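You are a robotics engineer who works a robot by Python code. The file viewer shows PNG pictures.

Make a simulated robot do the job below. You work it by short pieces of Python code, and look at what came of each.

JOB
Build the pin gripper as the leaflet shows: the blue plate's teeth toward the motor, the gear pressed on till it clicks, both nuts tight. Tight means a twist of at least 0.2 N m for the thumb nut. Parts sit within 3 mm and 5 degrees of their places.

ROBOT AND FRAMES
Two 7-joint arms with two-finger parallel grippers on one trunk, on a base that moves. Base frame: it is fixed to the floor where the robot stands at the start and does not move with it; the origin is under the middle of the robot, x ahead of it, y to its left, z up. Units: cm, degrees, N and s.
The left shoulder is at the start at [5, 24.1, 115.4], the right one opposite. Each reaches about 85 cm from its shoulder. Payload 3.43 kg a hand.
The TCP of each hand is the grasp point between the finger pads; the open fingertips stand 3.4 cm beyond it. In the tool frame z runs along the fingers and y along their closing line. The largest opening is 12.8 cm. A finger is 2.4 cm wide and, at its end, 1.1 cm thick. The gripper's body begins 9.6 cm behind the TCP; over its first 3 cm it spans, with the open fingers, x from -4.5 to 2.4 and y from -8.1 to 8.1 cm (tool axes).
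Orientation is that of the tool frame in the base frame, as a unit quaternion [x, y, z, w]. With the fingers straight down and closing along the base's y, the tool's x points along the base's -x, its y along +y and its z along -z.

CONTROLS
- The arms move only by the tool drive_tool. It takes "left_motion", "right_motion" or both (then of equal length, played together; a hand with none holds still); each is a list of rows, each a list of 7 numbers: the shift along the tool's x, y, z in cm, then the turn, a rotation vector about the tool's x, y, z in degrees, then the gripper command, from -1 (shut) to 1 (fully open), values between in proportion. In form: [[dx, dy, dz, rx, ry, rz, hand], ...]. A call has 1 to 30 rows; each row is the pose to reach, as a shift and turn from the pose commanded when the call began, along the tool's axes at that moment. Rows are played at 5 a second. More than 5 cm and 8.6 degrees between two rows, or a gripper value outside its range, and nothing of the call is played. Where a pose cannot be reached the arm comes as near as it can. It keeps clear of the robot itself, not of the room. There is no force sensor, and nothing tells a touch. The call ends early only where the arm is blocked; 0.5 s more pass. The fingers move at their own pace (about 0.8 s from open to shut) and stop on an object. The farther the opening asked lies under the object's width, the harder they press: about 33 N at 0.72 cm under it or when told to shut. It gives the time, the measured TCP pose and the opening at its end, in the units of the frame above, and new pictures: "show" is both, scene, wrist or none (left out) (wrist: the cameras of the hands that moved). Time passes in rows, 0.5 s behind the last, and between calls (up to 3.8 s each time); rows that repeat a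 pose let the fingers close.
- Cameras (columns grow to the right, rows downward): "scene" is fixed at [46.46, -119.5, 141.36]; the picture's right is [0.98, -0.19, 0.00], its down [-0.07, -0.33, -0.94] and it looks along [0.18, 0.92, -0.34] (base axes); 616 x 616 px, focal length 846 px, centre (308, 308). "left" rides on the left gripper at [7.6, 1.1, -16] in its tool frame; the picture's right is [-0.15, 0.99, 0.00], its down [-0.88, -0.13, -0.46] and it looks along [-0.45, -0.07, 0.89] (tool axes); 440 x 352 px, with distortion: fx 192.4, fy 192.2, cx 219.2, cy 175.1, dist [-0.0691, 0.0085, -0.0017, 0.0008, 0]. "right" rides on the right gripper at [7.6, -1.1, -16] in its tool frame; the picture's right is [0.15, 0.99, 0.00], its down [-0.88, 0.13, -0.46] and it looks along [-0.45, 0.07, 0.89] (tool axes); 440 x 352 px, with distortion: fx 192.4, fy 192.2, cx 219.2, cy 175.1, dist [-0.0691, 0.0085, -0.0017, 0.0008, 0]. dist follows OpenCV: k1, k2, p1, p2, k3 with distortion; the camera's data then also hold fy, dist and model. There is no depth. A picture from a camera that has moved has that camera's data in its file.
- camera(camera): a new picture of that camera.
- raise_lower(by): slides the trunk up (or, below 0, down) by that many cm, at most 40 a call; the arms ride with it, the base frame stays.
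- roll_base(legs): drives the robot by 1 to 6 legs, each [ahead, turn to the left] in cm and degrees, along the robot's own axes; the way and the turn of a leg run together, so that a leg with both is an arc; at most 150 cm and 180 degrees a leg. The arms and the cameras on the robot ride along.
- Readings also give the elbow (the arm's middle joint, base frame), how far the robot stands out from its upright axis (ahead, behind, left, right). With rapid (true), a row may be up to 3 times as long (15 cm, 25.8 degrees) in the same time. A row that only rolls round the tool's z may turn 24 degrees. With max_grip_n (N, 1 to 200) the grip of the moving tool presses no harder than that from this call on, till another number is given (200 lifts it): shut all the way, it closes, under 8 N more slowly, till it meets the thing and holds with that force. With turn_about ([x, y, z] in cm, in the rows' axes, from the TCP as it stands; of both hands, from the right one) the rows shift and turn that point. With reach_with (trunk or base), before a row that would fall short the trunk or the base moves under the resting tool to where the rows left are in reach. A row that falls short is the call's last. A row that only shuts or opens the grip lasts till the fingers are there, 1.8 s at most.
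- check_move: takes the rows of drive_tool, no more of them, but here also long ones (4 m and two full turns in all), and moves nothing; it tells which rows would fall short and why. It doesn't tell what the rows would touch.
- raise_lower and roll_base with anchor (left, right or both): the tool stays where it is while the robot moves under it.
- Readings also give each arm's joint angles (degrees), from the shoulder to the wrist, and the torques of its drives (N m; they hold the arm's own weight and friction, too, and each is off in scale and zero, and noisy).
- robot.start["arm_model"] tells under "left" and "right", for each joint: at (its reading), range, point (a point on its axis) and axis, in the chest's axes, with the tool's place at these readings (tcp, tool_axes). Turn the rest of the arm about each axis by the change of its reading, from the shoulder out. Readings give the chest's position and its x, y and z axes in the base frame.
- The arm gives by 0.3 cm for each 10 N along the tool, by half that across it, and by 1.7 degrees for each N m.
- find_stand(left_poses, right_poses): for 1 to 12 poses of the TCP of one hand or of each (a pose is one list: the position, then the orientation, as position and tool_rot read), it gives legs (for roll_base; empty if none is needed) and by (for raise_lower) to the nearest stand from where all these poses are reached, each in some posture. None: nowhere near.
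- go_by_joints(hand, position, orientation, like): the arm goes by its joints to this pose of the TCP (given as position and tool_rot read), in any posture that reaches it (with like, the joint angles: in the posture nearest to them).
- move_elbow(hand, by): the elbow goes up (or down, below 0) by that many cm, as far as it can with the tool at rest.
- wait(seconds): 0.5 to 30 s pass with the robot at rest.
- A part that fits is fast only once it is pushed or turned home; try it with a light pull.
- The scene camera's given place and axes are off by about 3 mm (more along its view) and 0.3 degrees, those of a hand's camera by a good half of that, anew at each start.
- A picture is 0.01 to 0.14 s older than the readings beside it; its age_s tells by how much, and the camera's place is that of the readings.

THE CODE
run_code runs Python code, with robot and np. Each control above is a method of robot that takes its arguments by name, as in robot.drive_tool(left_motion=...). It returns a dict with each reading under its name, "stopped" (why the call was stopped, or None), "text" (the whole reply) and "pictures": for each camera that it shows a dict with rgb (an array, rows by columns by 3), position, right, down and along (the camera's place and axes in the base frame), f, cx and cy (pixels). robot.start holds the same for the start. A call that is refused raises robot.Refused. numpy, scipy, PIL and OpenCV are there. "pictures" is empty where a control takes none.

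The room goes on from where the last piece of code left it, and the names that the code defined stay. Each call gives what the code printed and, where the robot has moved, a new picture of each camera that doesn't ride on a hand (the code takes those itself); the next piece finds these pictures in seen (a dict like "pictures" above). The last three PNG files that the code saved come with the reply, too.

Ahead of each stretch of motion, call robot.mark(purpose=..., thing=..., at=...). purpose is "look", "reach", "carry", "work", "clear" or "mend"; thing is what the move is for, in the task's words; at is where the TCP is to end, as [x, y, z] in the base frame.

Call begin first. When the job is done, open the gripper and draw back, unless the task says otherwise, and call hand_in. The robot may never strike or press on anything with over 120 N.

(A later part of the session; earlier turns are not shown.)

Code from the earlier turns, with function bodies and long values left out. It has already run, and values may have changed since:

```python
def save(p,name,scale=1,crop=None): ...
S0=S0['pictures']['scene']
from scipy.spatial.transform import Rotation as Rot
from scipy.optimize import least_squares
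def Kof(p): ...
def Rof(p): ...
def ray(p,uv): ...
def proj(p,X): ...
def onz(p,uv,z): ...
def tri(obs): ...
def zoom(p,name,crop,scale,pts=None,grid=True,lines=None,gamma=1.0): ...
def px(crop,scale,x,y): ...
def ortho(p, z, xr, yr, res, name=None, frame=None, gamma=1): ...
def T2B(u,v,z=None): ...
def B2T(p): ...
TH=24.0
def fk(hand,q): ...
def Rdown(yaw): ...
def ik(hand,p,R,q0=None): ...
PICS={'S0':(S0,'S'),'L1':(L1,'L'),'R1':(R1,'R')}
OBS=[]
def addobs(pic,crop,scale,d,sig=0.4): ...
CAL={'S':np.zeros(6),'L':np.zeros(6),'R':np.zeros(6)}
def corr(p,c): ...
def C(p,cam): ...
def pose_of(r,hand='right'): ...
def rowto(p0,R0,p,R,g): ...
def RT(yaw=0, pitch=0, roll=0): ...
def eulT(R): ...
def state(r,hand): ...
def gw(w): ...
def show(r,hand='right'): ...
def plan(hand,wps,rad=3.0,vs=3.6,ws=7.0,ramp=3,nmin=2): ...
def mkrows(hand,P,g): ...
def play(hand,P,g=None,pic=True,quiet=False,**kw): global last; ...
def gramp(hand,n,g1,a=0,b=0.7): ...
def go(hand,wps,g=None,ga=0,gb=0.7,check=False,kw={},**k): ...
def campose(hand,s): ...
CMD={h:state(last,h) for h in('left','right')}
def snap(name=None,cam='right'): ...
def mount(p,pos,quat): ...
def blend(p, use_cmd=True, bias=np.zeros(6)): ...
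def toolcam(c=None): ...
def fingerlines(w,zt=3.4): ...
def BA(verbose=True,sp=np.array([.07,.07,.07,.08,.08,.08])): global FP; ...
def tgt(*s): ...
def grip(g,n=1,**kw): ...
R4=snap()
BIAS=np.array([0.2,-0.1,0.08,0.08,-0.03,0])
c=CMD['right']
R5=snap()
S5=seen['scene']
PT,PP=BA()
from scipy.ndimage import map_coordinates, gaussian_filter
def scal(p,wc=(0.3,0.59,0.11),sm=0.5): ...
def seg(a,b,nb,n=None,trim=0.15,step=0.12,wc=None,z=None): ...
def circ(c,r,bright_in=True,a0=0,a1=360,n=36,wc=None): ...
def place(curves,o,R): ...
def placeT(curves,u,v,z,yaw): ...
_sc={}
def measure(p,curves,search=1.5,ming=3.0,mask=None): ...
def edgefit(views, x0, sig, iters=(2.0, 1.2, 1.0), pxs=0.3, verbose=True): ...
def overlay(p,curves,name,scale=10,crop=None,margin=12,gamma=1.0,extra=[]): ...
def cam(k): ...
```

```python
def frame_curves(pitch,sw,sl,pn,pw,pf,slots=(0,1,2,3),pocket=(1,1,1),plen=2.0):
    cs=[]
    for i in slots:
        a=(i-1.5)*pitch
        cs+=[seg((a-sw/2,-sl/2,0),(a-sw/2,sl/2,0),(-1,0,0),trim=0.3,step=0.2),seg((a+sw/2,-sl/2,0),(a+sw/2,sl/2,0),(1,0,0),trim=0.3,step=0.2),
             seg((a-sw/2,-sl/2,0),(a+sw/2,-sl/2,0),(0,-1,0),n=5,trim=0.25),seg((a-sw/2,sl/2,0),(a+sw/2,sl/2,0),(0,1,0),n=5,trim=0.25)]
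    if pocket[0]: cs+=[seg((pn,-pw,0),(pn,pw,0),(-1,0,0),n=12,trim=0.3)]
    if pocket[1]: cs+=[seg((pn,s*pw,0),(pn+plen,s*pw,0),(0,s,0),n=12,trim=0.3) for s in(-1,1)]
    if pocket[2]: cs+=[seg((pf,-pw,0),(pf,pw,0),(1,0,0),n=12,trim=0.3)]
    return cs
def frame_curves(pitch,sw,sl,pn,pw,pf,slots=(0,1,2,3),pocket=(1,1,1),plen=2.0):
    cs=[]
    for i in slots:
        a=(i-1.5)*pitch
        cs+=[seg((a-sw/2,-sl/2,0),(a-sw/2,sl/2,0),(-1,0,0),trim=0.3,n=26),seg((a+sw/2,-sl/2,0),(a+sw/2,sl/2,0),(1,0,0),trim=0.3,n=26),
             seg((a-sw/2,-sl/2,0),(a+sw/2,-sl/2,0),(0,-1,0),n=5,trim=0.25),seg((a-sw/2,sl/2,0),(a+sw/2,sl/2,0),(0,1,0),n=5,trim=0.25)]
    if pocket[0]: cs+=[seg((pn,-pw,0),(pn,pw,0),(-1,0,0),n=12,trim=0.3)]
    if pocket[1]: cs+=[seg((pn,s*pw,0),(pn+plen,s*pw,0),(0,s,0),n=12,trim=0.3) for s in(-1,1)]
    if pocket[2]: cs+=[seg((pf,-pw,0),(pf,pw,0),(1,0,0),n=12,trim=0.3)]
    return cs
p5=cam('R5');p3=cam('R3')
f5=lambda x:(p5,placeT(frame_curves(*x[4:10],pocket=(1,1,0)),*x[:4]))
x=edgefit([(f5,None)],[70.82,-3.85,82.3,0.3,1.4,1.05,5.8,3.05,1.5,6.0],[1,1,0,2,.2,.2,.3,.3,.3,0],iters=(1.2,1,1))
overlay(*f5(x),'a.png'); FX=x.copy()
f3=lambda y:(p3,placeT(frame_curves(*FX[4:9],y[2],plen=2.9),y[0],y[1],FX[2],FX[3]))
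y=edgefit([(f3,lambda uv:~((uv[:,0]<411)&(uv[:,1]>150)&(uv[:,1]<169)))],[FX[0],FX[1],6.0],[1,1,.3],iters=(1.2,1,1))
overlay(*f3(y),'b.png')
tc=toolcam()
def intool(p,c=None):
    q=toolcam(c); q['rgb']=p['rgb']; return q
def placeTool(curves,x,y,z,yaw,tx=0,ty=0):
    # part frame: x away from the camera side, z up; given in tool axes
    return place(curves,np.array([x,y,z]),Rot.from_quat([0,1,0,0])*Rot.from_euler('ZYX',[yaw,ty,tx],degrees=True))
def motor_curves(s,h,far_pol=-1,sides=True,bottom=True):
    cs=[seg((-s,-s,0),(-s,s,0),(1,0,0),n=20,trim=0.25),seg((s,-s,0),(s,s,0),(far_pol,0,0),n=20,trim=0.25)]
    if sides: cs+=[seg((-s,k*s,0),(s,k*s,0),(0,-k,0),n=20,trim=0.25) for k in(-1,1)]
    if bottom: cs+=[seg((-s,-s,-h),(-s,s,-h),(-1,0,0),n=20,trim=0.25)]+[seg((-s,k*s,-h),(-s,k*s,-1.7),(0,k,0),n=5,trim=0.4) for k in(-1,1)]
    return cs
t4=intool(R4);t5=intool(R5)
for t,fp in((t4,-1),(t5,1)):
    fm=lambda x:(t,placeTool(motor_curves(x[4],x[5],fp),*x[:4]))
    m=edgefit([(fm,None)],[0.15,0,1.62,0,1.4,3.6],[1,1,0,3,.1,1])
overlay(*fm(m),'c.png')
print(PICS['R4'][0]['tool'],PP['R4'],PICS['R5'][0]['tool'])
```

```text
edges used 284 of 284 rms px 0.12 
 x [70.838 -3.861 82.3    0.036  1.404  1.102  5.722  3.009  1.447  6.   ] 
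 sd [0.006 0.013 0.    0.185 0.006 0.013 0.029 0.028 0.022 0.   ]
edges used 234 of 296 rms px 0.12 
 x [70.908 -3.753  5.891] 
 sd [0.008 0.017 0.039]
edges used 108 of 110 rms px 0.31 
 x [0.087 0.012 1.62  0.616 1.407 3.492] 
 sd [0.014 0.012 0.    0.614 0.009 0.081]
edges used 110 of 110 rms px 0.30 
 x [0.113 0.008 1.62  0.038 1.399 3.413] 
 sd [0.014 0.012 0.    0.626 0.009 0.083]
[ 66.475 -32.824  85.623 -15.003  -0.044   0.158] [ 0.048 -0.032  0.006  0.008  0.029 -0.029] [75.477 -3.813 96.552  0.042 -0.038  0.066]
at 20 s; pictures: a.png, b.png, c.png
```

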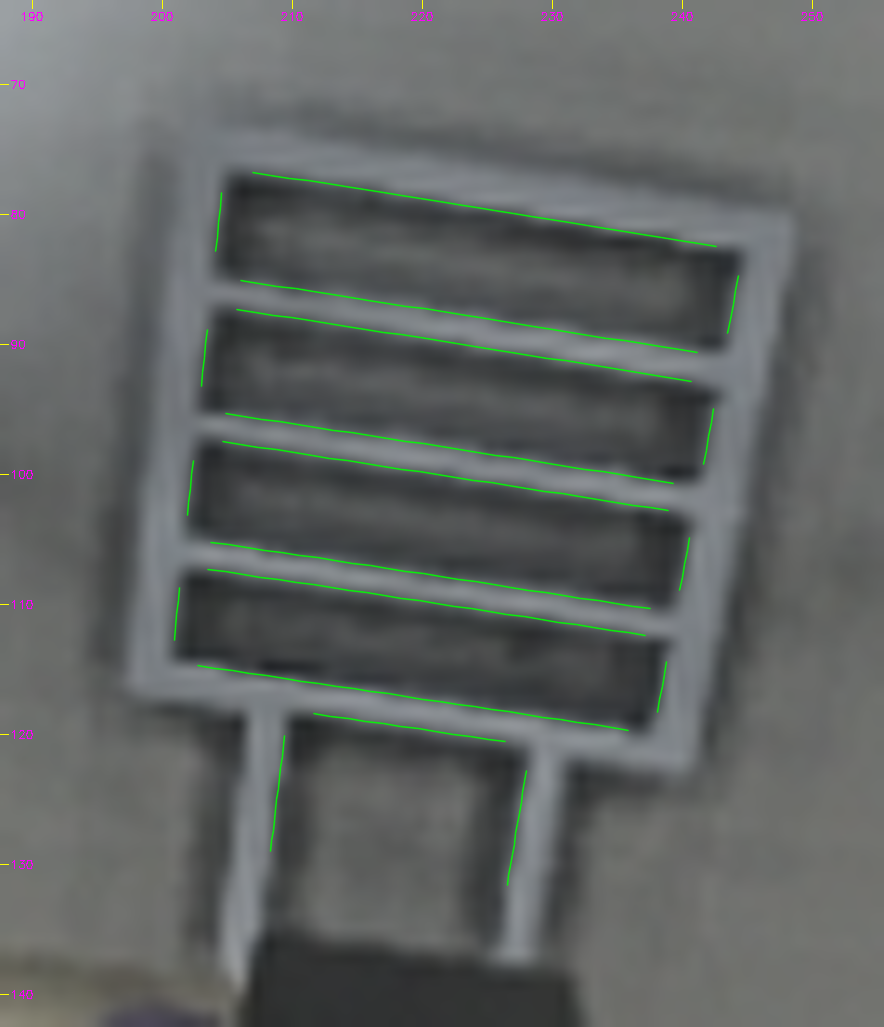

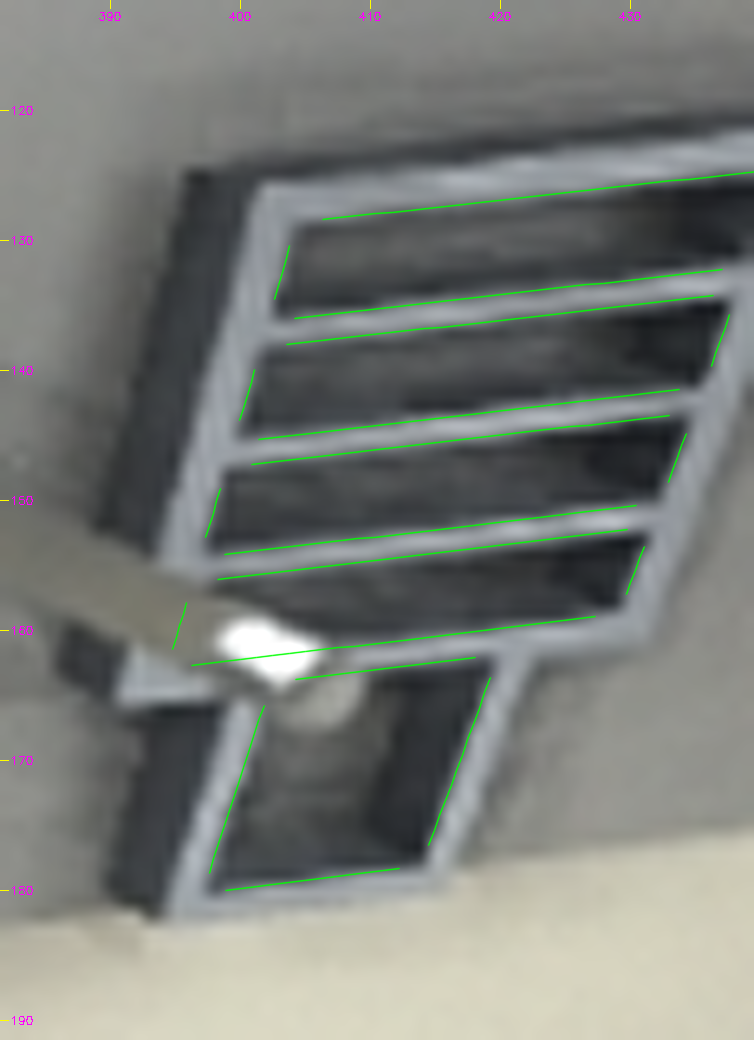

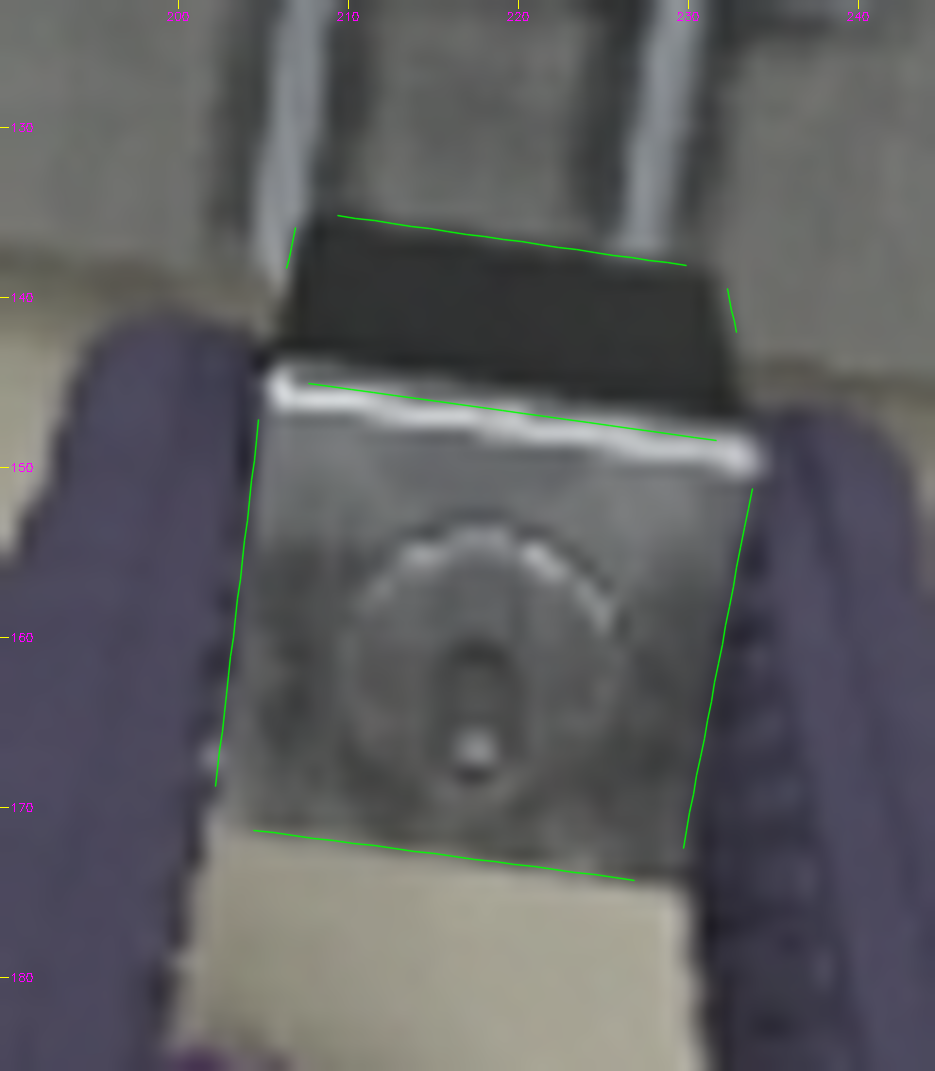

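```python
def toolpose(pc):
    tc=toolcam(); Rt=Rot.from_matrix(Rof(pc).T@Rof(tc))
    return np.r_[B2T(pc['position']-Rt.apply(tc['position'])),eulT(Rt)]
ZF=82.38
def locframe(p,x0,mask=None,zs=0.08,**kw):
    f=lambda x:(p,placeT(frame_curves(1.4,1.1,5.72,3.0,1.447,5.9,**kw),*x))
    x=edgefit([(f,mask)],x0,[1,1,zs,2],iters=(1.3,1,1)); return x,f(x)[1]
fx,_=locframe(p5,[70.84,-3.86,ZF,0],pocket=(1,1,0),zs=0)
tp=toolpose(p5);print('tool',tp,'cmd',CMD['right'])
want=np.array([fx[0]+4.45+0.08,fx[1]-0.01,88.15,fx[3]-0.2,0,0])
new=CMD['right']+want-tp;print(new)
r=go('right',[new],vs=2.5)
R6=snap();p6=C(blend(R6,bias=BIAS),'R')
fx6,cs=locframe(p6,fx,pocket=(1,0,0))
tp=toolpose(p6);print('tool',tp,'cmd',CMD['right'])
print('err',fx6[0]+4.45+0.08-tp[0],fx6[1]-0.01-tp[1],'gap',tp[2]-5.17-fx6[2],'yaw',fx6[3]-0.2-tp[3])
overlay(p6,cs,'a.png',crop=(180,60,260,180),scale=9); zoom(seen['scene'],'b.png',(250,290,320,350),14)
```

```text
edges used 284 of 284 rms px 0.12 
 x [70.831 -3.863 82.38   0.033] 
 sd [0.006 0.013 0.    0.186]
tool [75.416 -3.793 96.533  0.038  0.004  0.081] cmd [75.3  -3.7  96.42 -0.08  0.03  0.  ]
[75.245 -3.78  88.037 -0.285  0.026 -0.081]
t 21.2 stopped None | right [75.43 -3.91 88.12  0.01 -0.02  0.11] meas-cmd [ 0.19 -0.13  0.08  0.3  -0.05  0.19] w 2.74
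   q [88.3, 1.7, -93.7, 74.3, -90.6, 85.8, -104.2] tq [14.52, -0.46, 6.53, -0.5, 0.05, -0.15, -0.02] chest [30.99, 1.39, 115.01]
edges used 260 of 260 rms px 0.14 
 x [70.908 -3.864 82.231 -0.092] 
 sd [0.008 0.012 0.049 0.164]
tool [75.431 -3.898 88.112 -0.05   0.018  0.034] cmd [75.245 -3.78  88.037 -0.285  0.026 -0.081]
err 0.007096970998475172 0.0245607110962216 gap 0.7107569382224881 yaw -0.24220826240037646
at 21 s; pictures: scene, a.png, b.png
```

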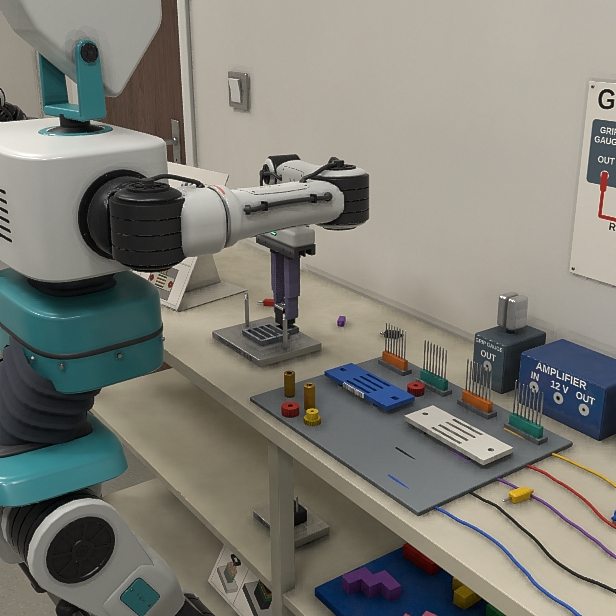

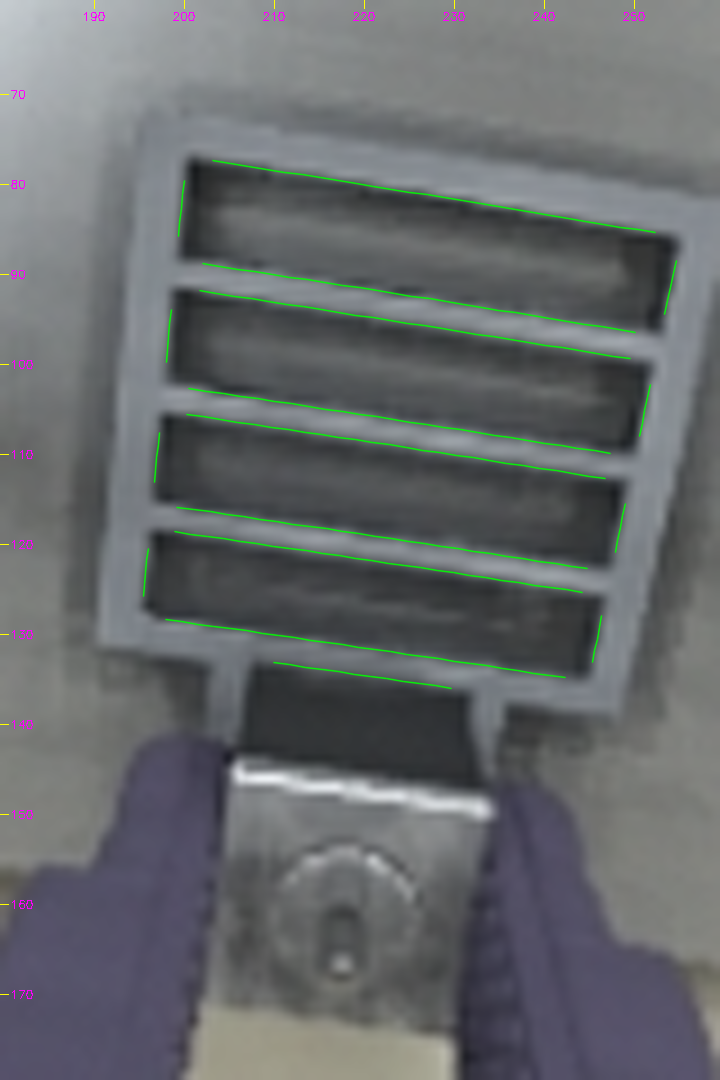

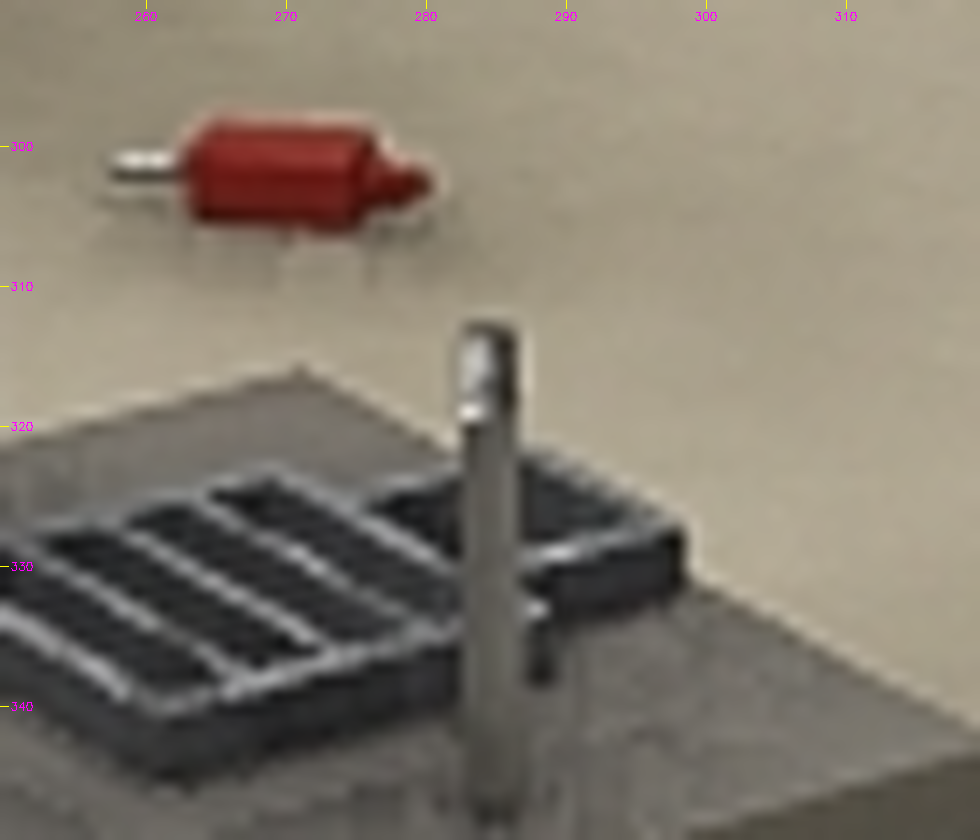

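```python
def scene(): return robot.camera(camera='scene')['pictures']['scene']
c=CMD['right'].copy(); c[1]+=0.02; c[2]-=1.85
r=go('right',[c],vs=0.5,ramp=1)
R7=snap();p7=C(blend(R7,bias=BIAS),'R');S7=scene()
fx7,cs=locframe(p7,fx6,pocket=(0,0,0),slots=(0,1,2))
print('tool',toolpose(p7))
fm=lambda x:(intool(R7),placeTool(motor_curves(1.4,3.5,-1,bottom=False),*x[:4]))
m=edgefit([(fm,None)],[0.1,0,1.62,0],[1,1,0,3])
overlay(p7,cs,'a.png',crop=(180,60,260,180),scale=9); zoom(S7,'b.png',(250,290,320,350),14)
```

```text
t 22.4 stopped None | right [75.44 -3.94 86.49  0.01 -0.02  0.11] meas-cmd [ 0.19 -0.18  0.3   0.3  -0.05  0.19] w 2.74
   q [86.7, 1.5, -94.8, 73.6, -91.8, 84.3, -104.5] tq [13.7, -1.15, 5.58, -0.57, 0.12, -0.05, -0.04] chest [30.97, 1.38, 115.02]
edges used 186 of 186 rms px 0.15 
 x [70.842 -3.858 82.204 -0.079] 
 sd [0.007 0.012 0.051 0.183]
tool [75.454 -3.919 86.382 -0.077  0.013  0.09 ]
edges used 60 of 80 rms px 0.26 
 x [0.138 0.014 1.62  0.544] 
 sd [0.019 0.012 0.    0.756]
at 22 s; pictures: scene, a.png, b.png
```

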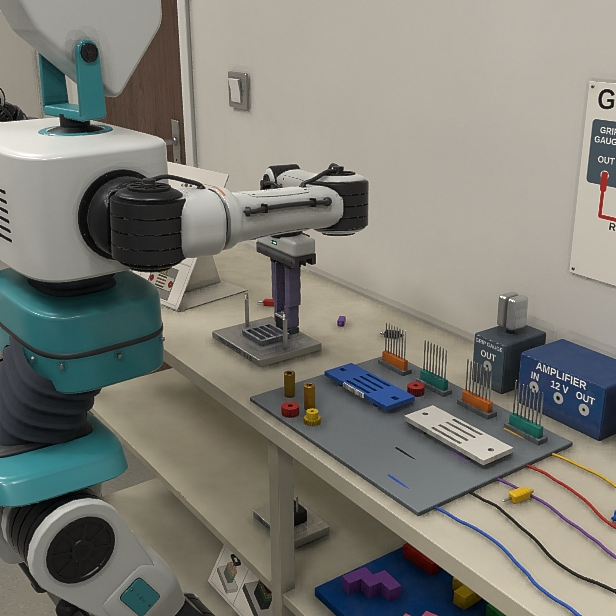

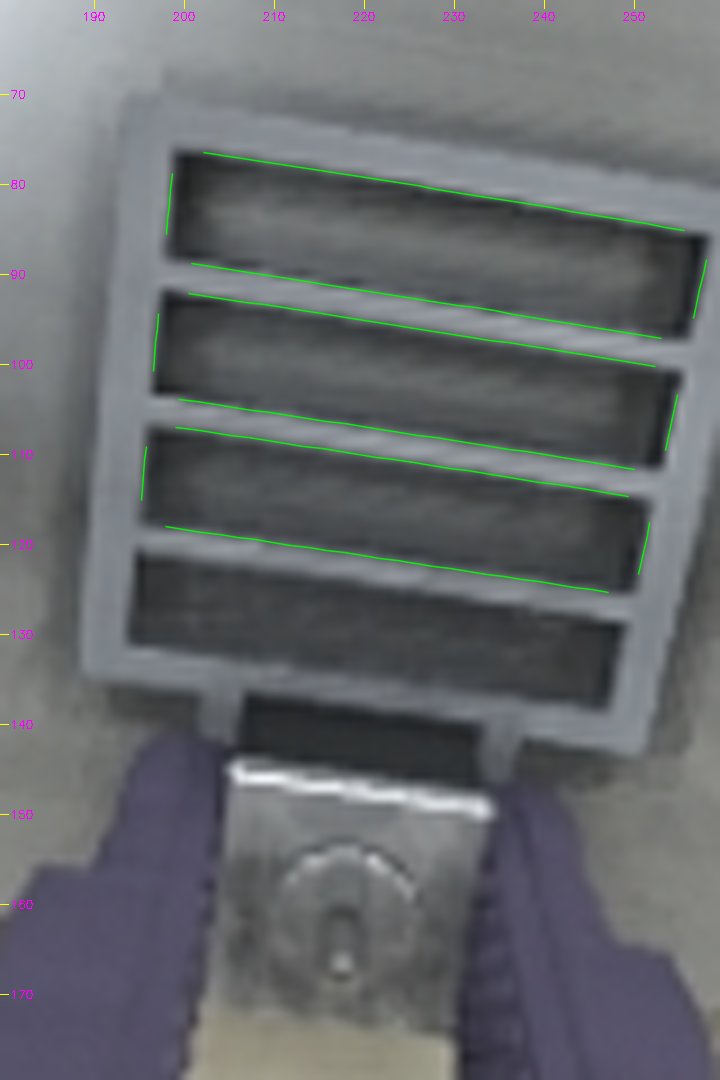

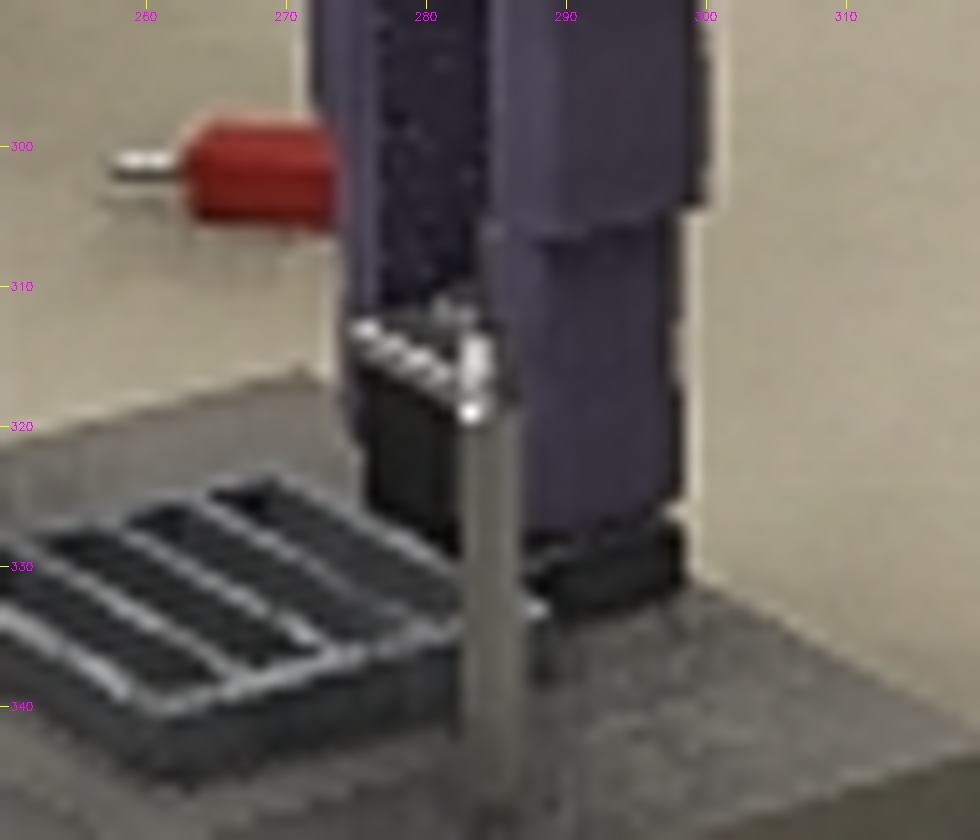

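```python
Sc=C(S0,'S')
OR=(1,0,-1);GN=(-1,0.6,0.4)
def box_sil(p,o,R,hx,hy,z0,z1,wc,bottom=True):
    # silhouette edges of a box as seen from p; inside is bright in channel wc
    cl=R.inv().apply(p['position']-o); H=[(-hx,hx),(-hy,hy),(z0,z1)]; cs=[]
    vis=lambda ax,s:(cl[ax]>H[ax][1]) if s else (cl[ax]<H[ax][0])
    for ax in range(3):
        a,b=[k for k in range(3) if k!=ax]
        for sa in(0,1):
            for sb in(0,1):
                if vis(a,sa)!=vis(b,sb):
                    P=np.zeros((2,3));P[:,ax]=H[ax];P[:,a]=H[a][sa];P[:,b]=H[b][sb]
                    if not bottom and ax!=2 and P[0,2]==z0: continue
                    N=np.zeros(3);N[a]=1-2*sa;N[b]=1-2*sb
                    cs.append(seg(P[0],P[1],N,n=[5,24,8][ax],trim=0.2,wc=wc))
    return place(cs,o,R)
def Rz(y): return Rot.from_euler('z',TH+y,degrees=True)
ROWS={}
for nm,v,wc,ps in [('o1',-27.3,OR,['R1','R2']),('g1',-36.9,GN,['R1']),('o2',-46.5,OR,['L1']),('g2',-56.1,GN,['R2','L1'])]:
    views=[((lambda x,p=p:(p,box_sil(p,T2B(x[0],x[1],0),Rz(x[2]),0.5,2.8,x[4],x[3],wc))),None) for p in [Sc]+[cam(k) for k in ps]]
    x=edgefit(views,[82.0,v,0.4,82.8,81.1],[1,1,1,1,1],iters=(2.5,1.5,1)); ROWS[nm]=x
    if nm=='o1':
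        overlay(*views[0][0](x),'a.png',margin=35); overlay(*views[2][0](x),'b.png')
```

```text
edges used 222 of 222 rms px 0.20 
 x [ 82.135 -27.407  -0.09   82.806  81.368] 
 sd [0.034 0.029 0.599 0.037 0.034]
edges used 141 of 148 rms px 0.32 
 x [ 82.141 -37.095  -0.331  82.832  81.402] 
 sd [0.052 0.058 0.84  0.045 0.048]
edges used 148 of 148 rms px 0.31 
 x [ 82.157 -46.708   0.719  82.855  81.421] 
 sd [0.033 0.038 0.622 0.033 0.031]
edges used 200 of 222 rms px 0.32 
 x [ 82.204 -56.304   2.644  82.853  81.419] 
 sd [0.029 0.034 0.705 0.032 0.035]
at 22 s; pictures: a.png, b.png
```

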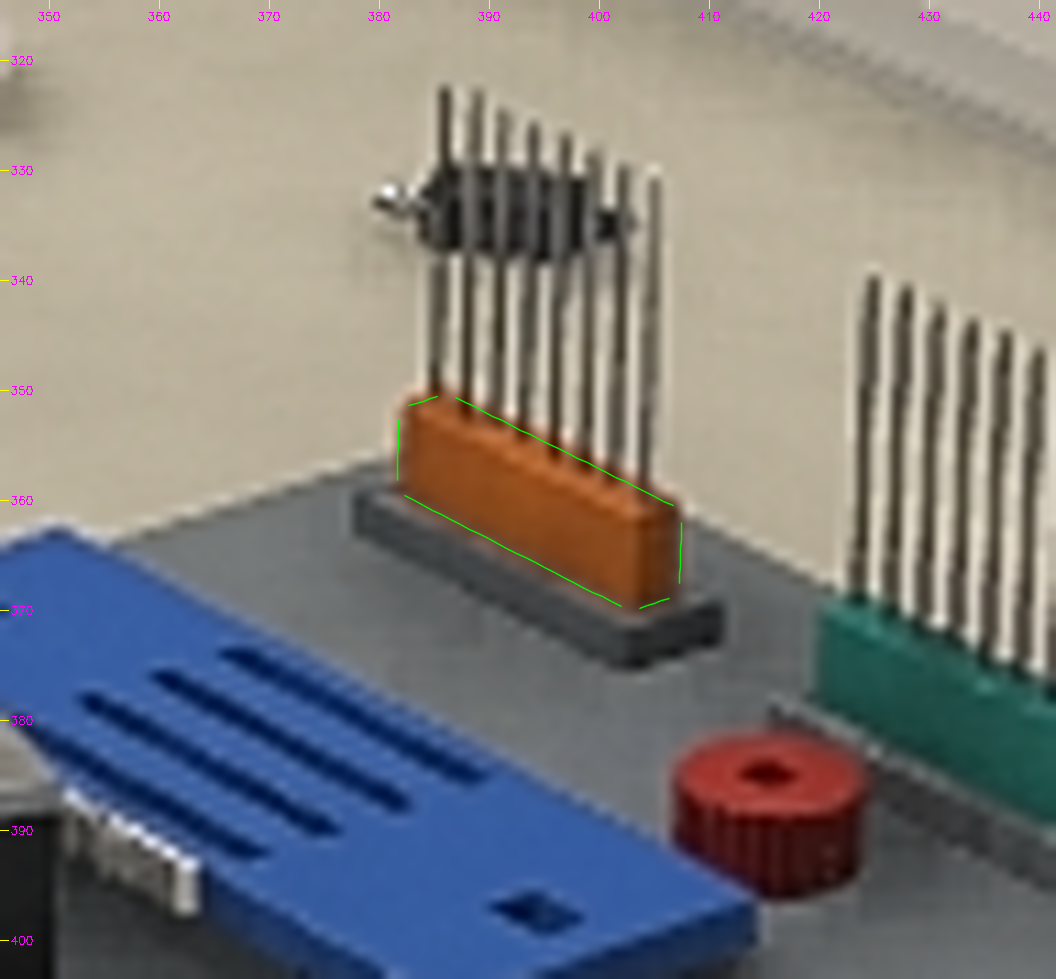

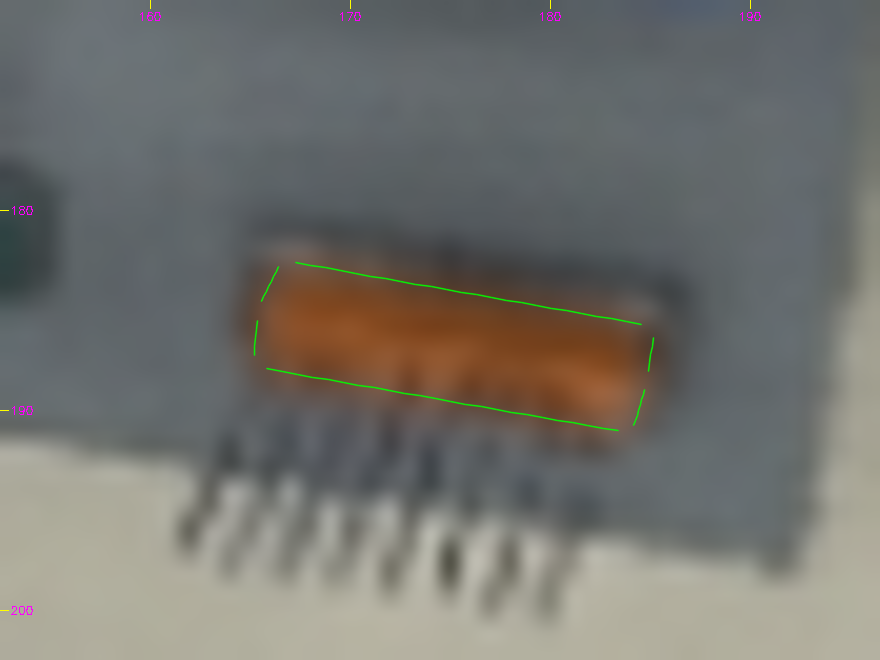

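```python
BIAS=np.array([0.18,-0.1,0.08,0.15,-0.03,0.08])
c=CMD['right'].copy()
robot.mark(purpose='clear',thing='motor',at=list(T2B(75.3,-3.9,94)))
r=grip(gw(4.2),quiet=True)
robot.mark(purpose='reach',thing='orange pin row',at=list(T2B(82.14,-27.41,85.35)))
r=go('right',[(c[0],c[1],94.5),tgt(82.14,-27.41,94.5,0.2,0,0),tgt(82.14,-27.41,87.6,0.2,0,0)],g=gw(7.0),ga=0.25,gb=0.55,rad=[3.5,2.5])
R8=snap();p8=C(blend(R8,bias=BIAS),'R');S8=scene()
zoom(R8,'a.png',(160,110,280,220),9);zoom(S8,'b.png',(230,280,320,360),12)
```

```text
t 26.4 stopped None | right [ 82.15 -27.37  87.68   0.01   0.22   0.05] meas-cmd [ 0.19 -0.06  0.16 -0.04  0.19  0.13] w 6.95
   q [87.2, 35.1, -93.0, 84.5, -91.8, 85.4, -127.4] tq [14.14, -0.48, 6.36, -0.3, -0.05, -0.01, 0.02] chest [31.06, 1.29, 115.26]
at 26 s; pictures: scene, a.png, b.png
```

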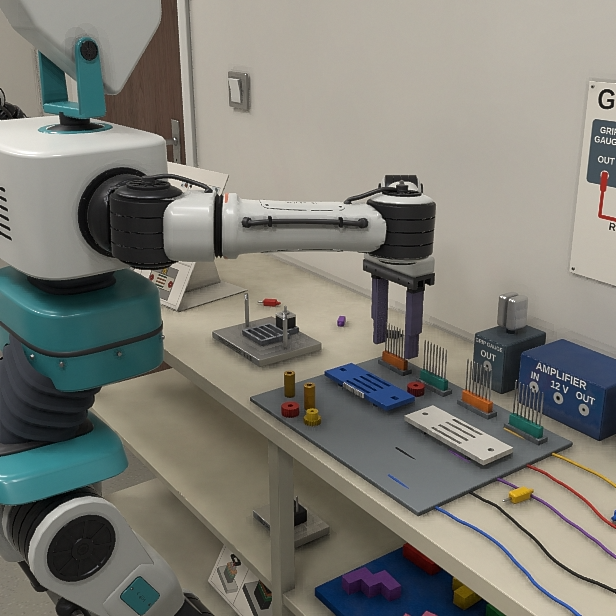

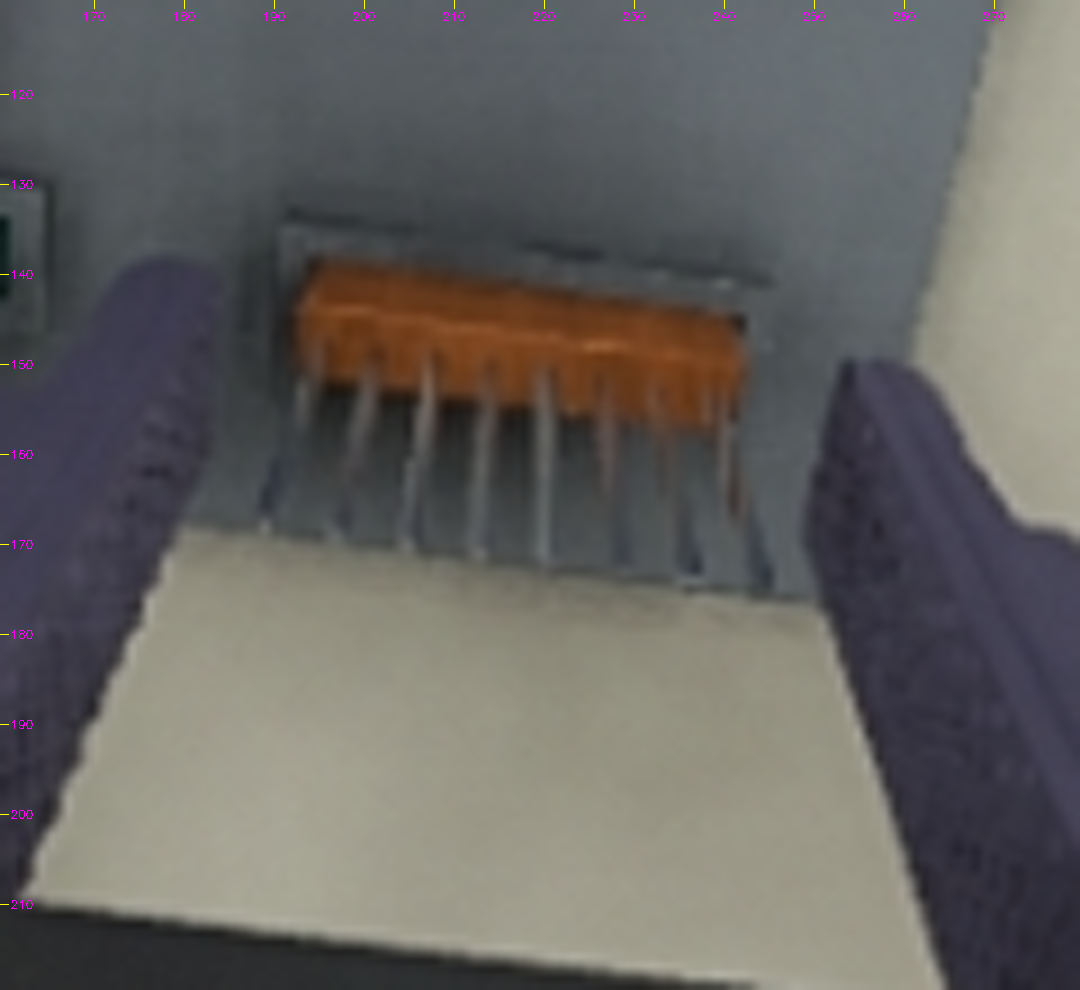

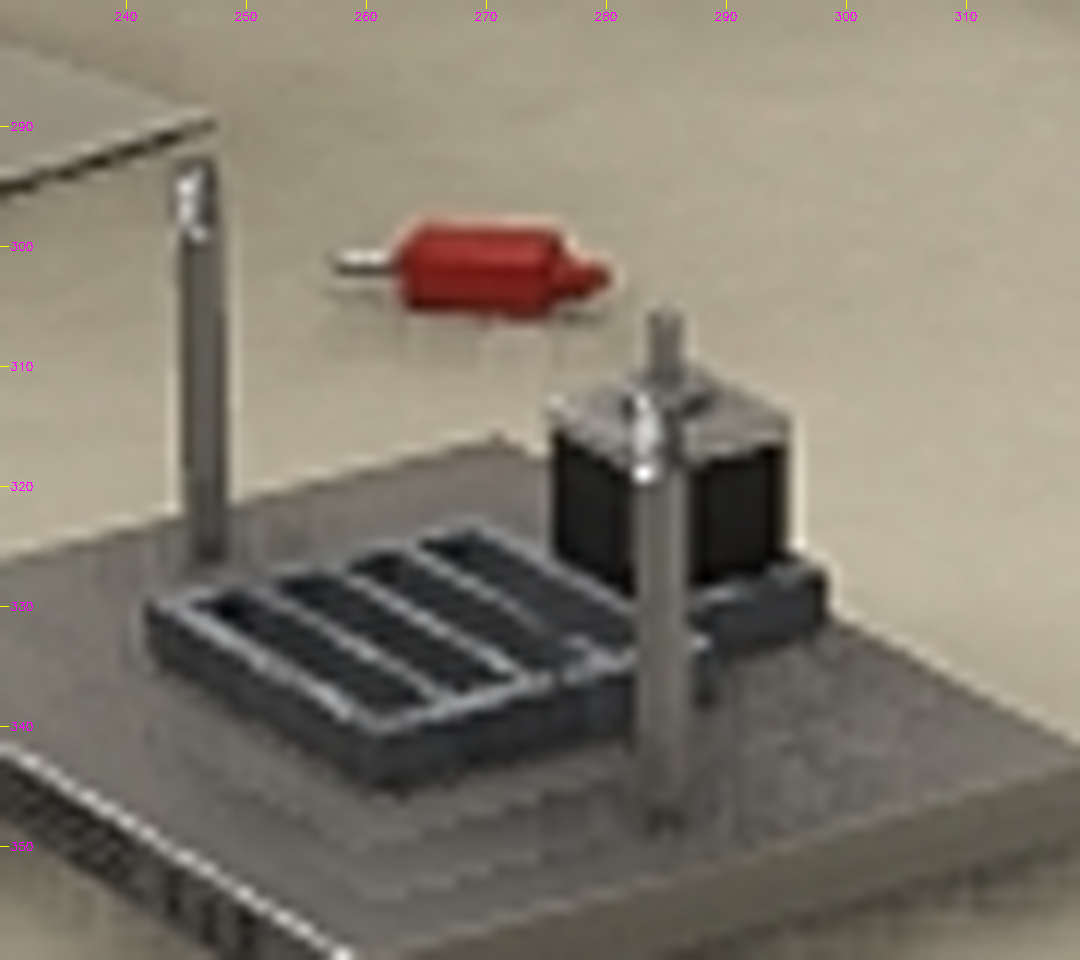

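```python
def fitrow(p,x0,wc,name='a.png',zs=0.0):
    f=lambda x:(p,box_sil(p,T2B(x[0],x[1],0),Rz(x[2]),0.5,x[5],x[4],x[3],wc))
    x=edgefit([(f,None)],list(x0[:3])+[82.83,81.35,2.8],[1,1,2,zs,0.3,0.1],iters=(2.5,1.5,1))
    overlay(*f(x),name,margin=20); return x
x=fitrow(p8,ROWS['o1'],OR); tp=toolpose(p8); print(tp)
zoom(R8,'b.png',(0,0,440,220),3)
```

```text
edges used 74 of 74 rms px 0.15 
 x [ 82.193 -27.446   0.069  82.83   81.056   2.796] 
 sd [0.017 0.017 0.425 0.    0.074 0.018]
[ 82.158 -27.415  87.651   0.066   0.137  -0.009]
at 26 s; pictures: a.png, b.png
```

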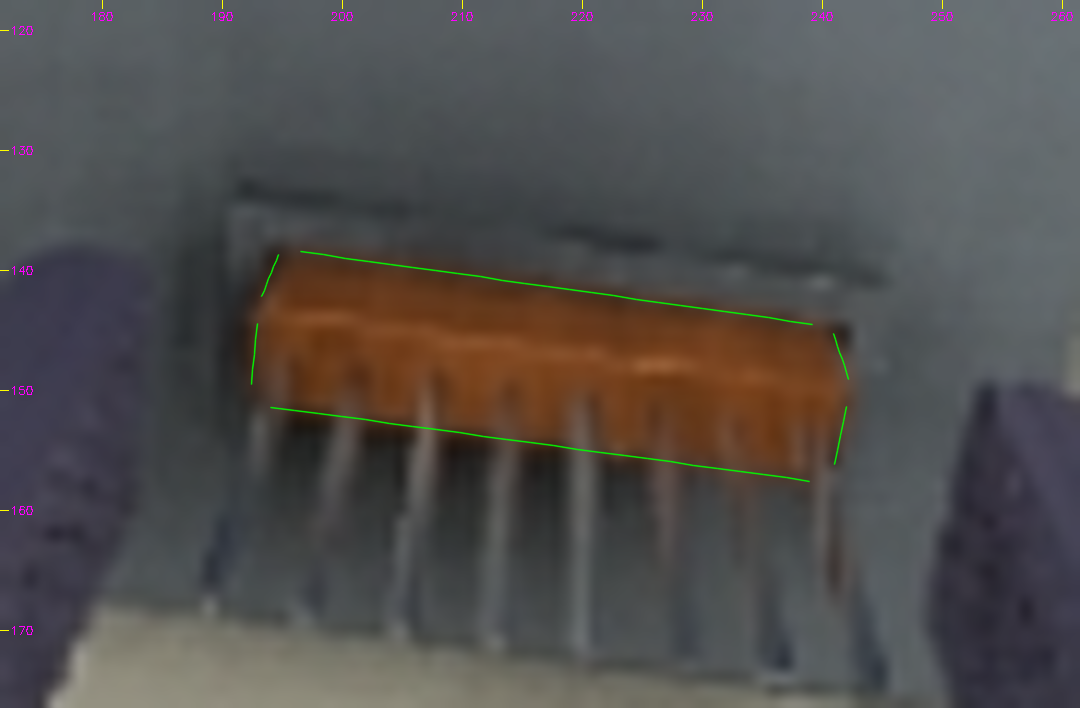

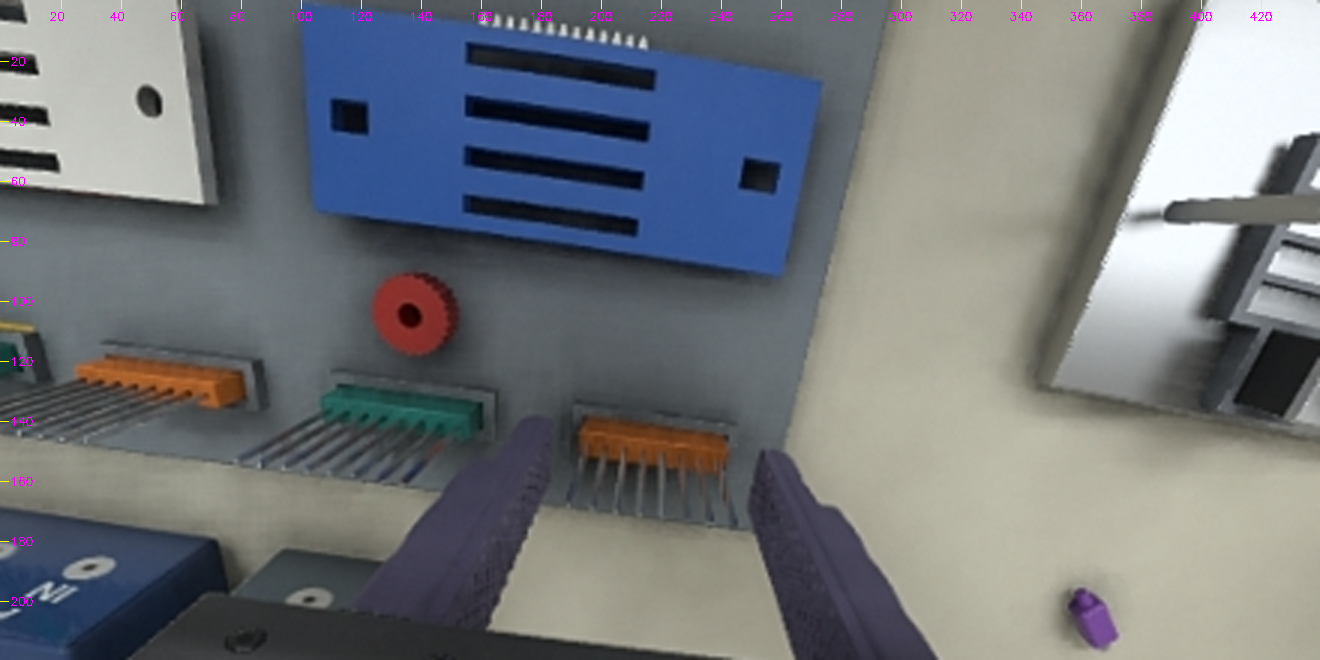

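```python
def corrected(tp,want):
    want=np.array(want,float); d=want-tp; d[3]=(d[3]+180)%360-180; return CMD['right']+d
robot.mark(purpose='reach',thing='orange pin row',at=list(T2B(x[0],x[1],85.35)))
r=go('right',[corrected(tp,[x[0],x[1],85.35,x[2],0,0])],g=gw(6.4),vs=1.2,ramp=1.5)
r=grip(-1)
R9=snap();p9=C(blend(R9,bias=BIAS),'R');print(toolpose(p9))
zoom(R9,'a.png',(160,110,280,220),9)
```

```text
t 27.3 stopped None | right [ 82.23 -27.34  85.38   0.13  -0.15  -0.38] meas-cmd [ 0.23  0.    0.16  0.07 -0.05 -0.31] w 6.45
   q [85.1, 34.7, -93.9, 84.1, -93.8, 83.1, -127.3] tq [14.88, 0.0, 6.56, 0.38, -0.05, -0.12, 0.05] chest [31.07, 1.29, 115.26]
t 28.3 stopped None | right [ 82.22 -27.33  85.38   0.13  -0.29  -0.3 ] meas-cmd [ 0.23  0.01  0.16  0.07 -0.18 -0.22] w 5.49
   q [85.1, 34.7, -93.9, 84.1, -93.8, 83.1, -127.2] tq [14.94, 0.27, 6.57, -0.11, -0.07, -0.01, 0.01] chest [31.07, 1.29, 115.26]
[ 82.232 -27.367  85.337   0.139  -0.2    -0.244]
at 28 s; pictures: scene, a.png
```

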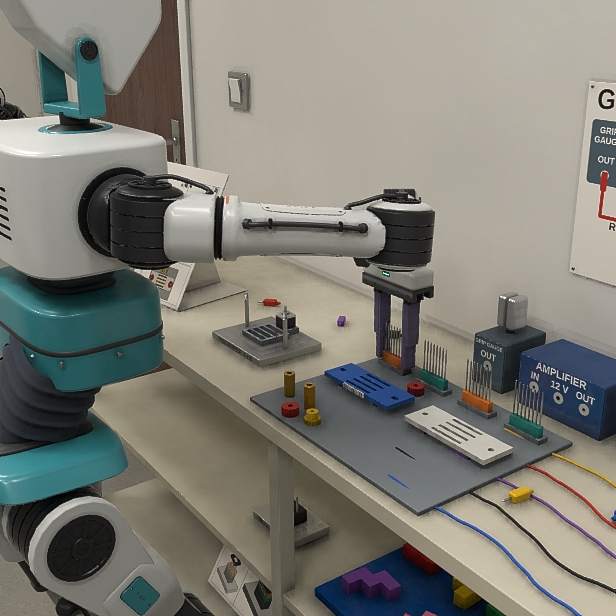

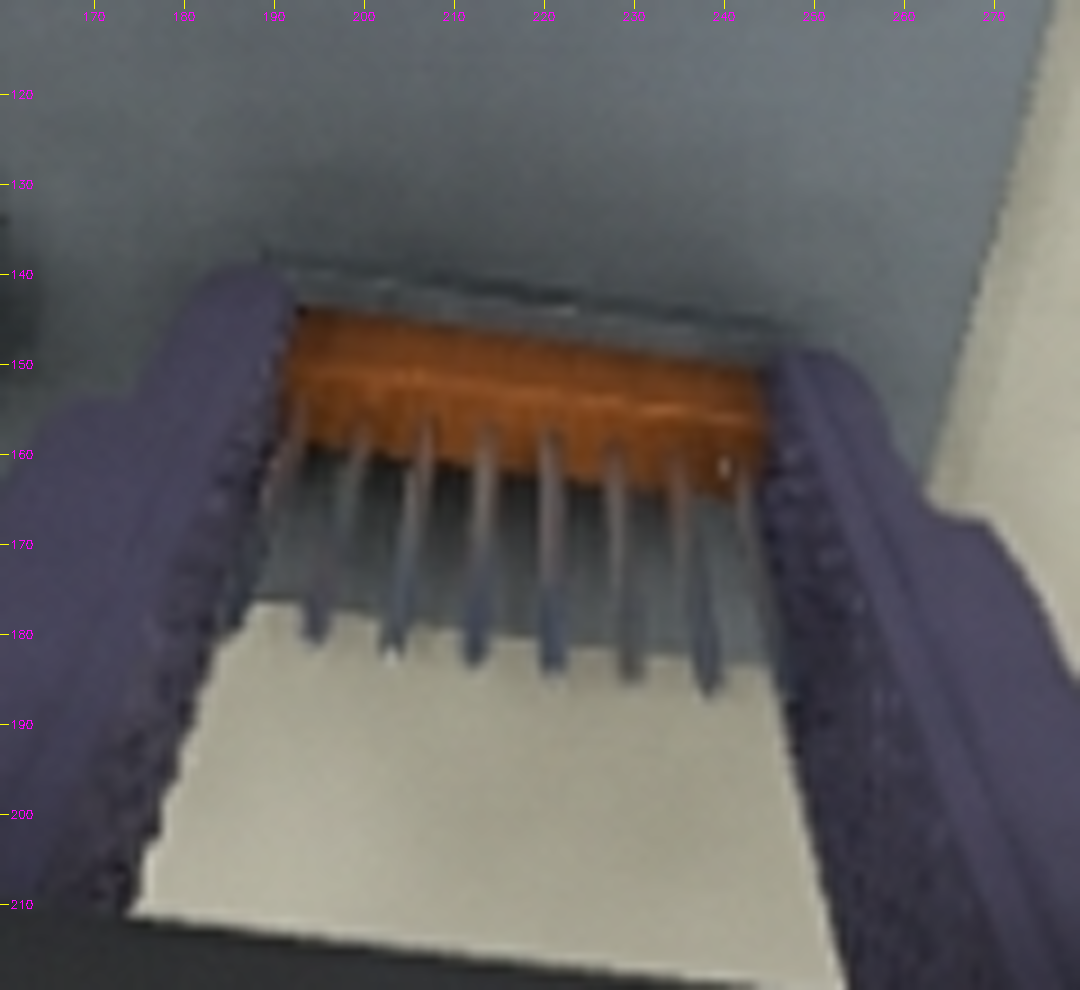

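```python
FC=np.array([70.72,-3.745,82.16,-0.3,0.03,-0.08])  # frame centre in command coordinates
c=CMD['right'].copy()
robot.mark(purpose='carry',thing='orange pin row',at=list(T2B(71.55,-3.86,86.1)))
w=[FC[0]+0.7+0.03,FC[1],95,FC[3],FC[4],FC[5]]
r=go('right',[(c[0],c[1],95),w,(w[0],w[1],87.8)],rad=[5,2.5])
R10=snap();p10=C(blend(R10,bias=BIAS),'R');S10=scene()
zoom(R10,'a.png',(160,90,280,200),9);zoom(S10,'b.png',(230,270,320,360),12)
```

```text
t 31.5 stopped None | right [71.64 -3.81 87.94  0.01  0.    0.  ] meas-cmd [ 0.19 -0.06  0.14  0.31 -0.03  0.08] w 5.49
   q [87.5, 3.2, -94.0, 83.2, -92.0, 85.7, -96.7] tq [14.99, -1.16, 6.93, 0.42, -0.03, 0.0, 0.03] chest [31.07, 1.32, 115.36]
at 32 s; pictures: scene, a.png, b.png
```

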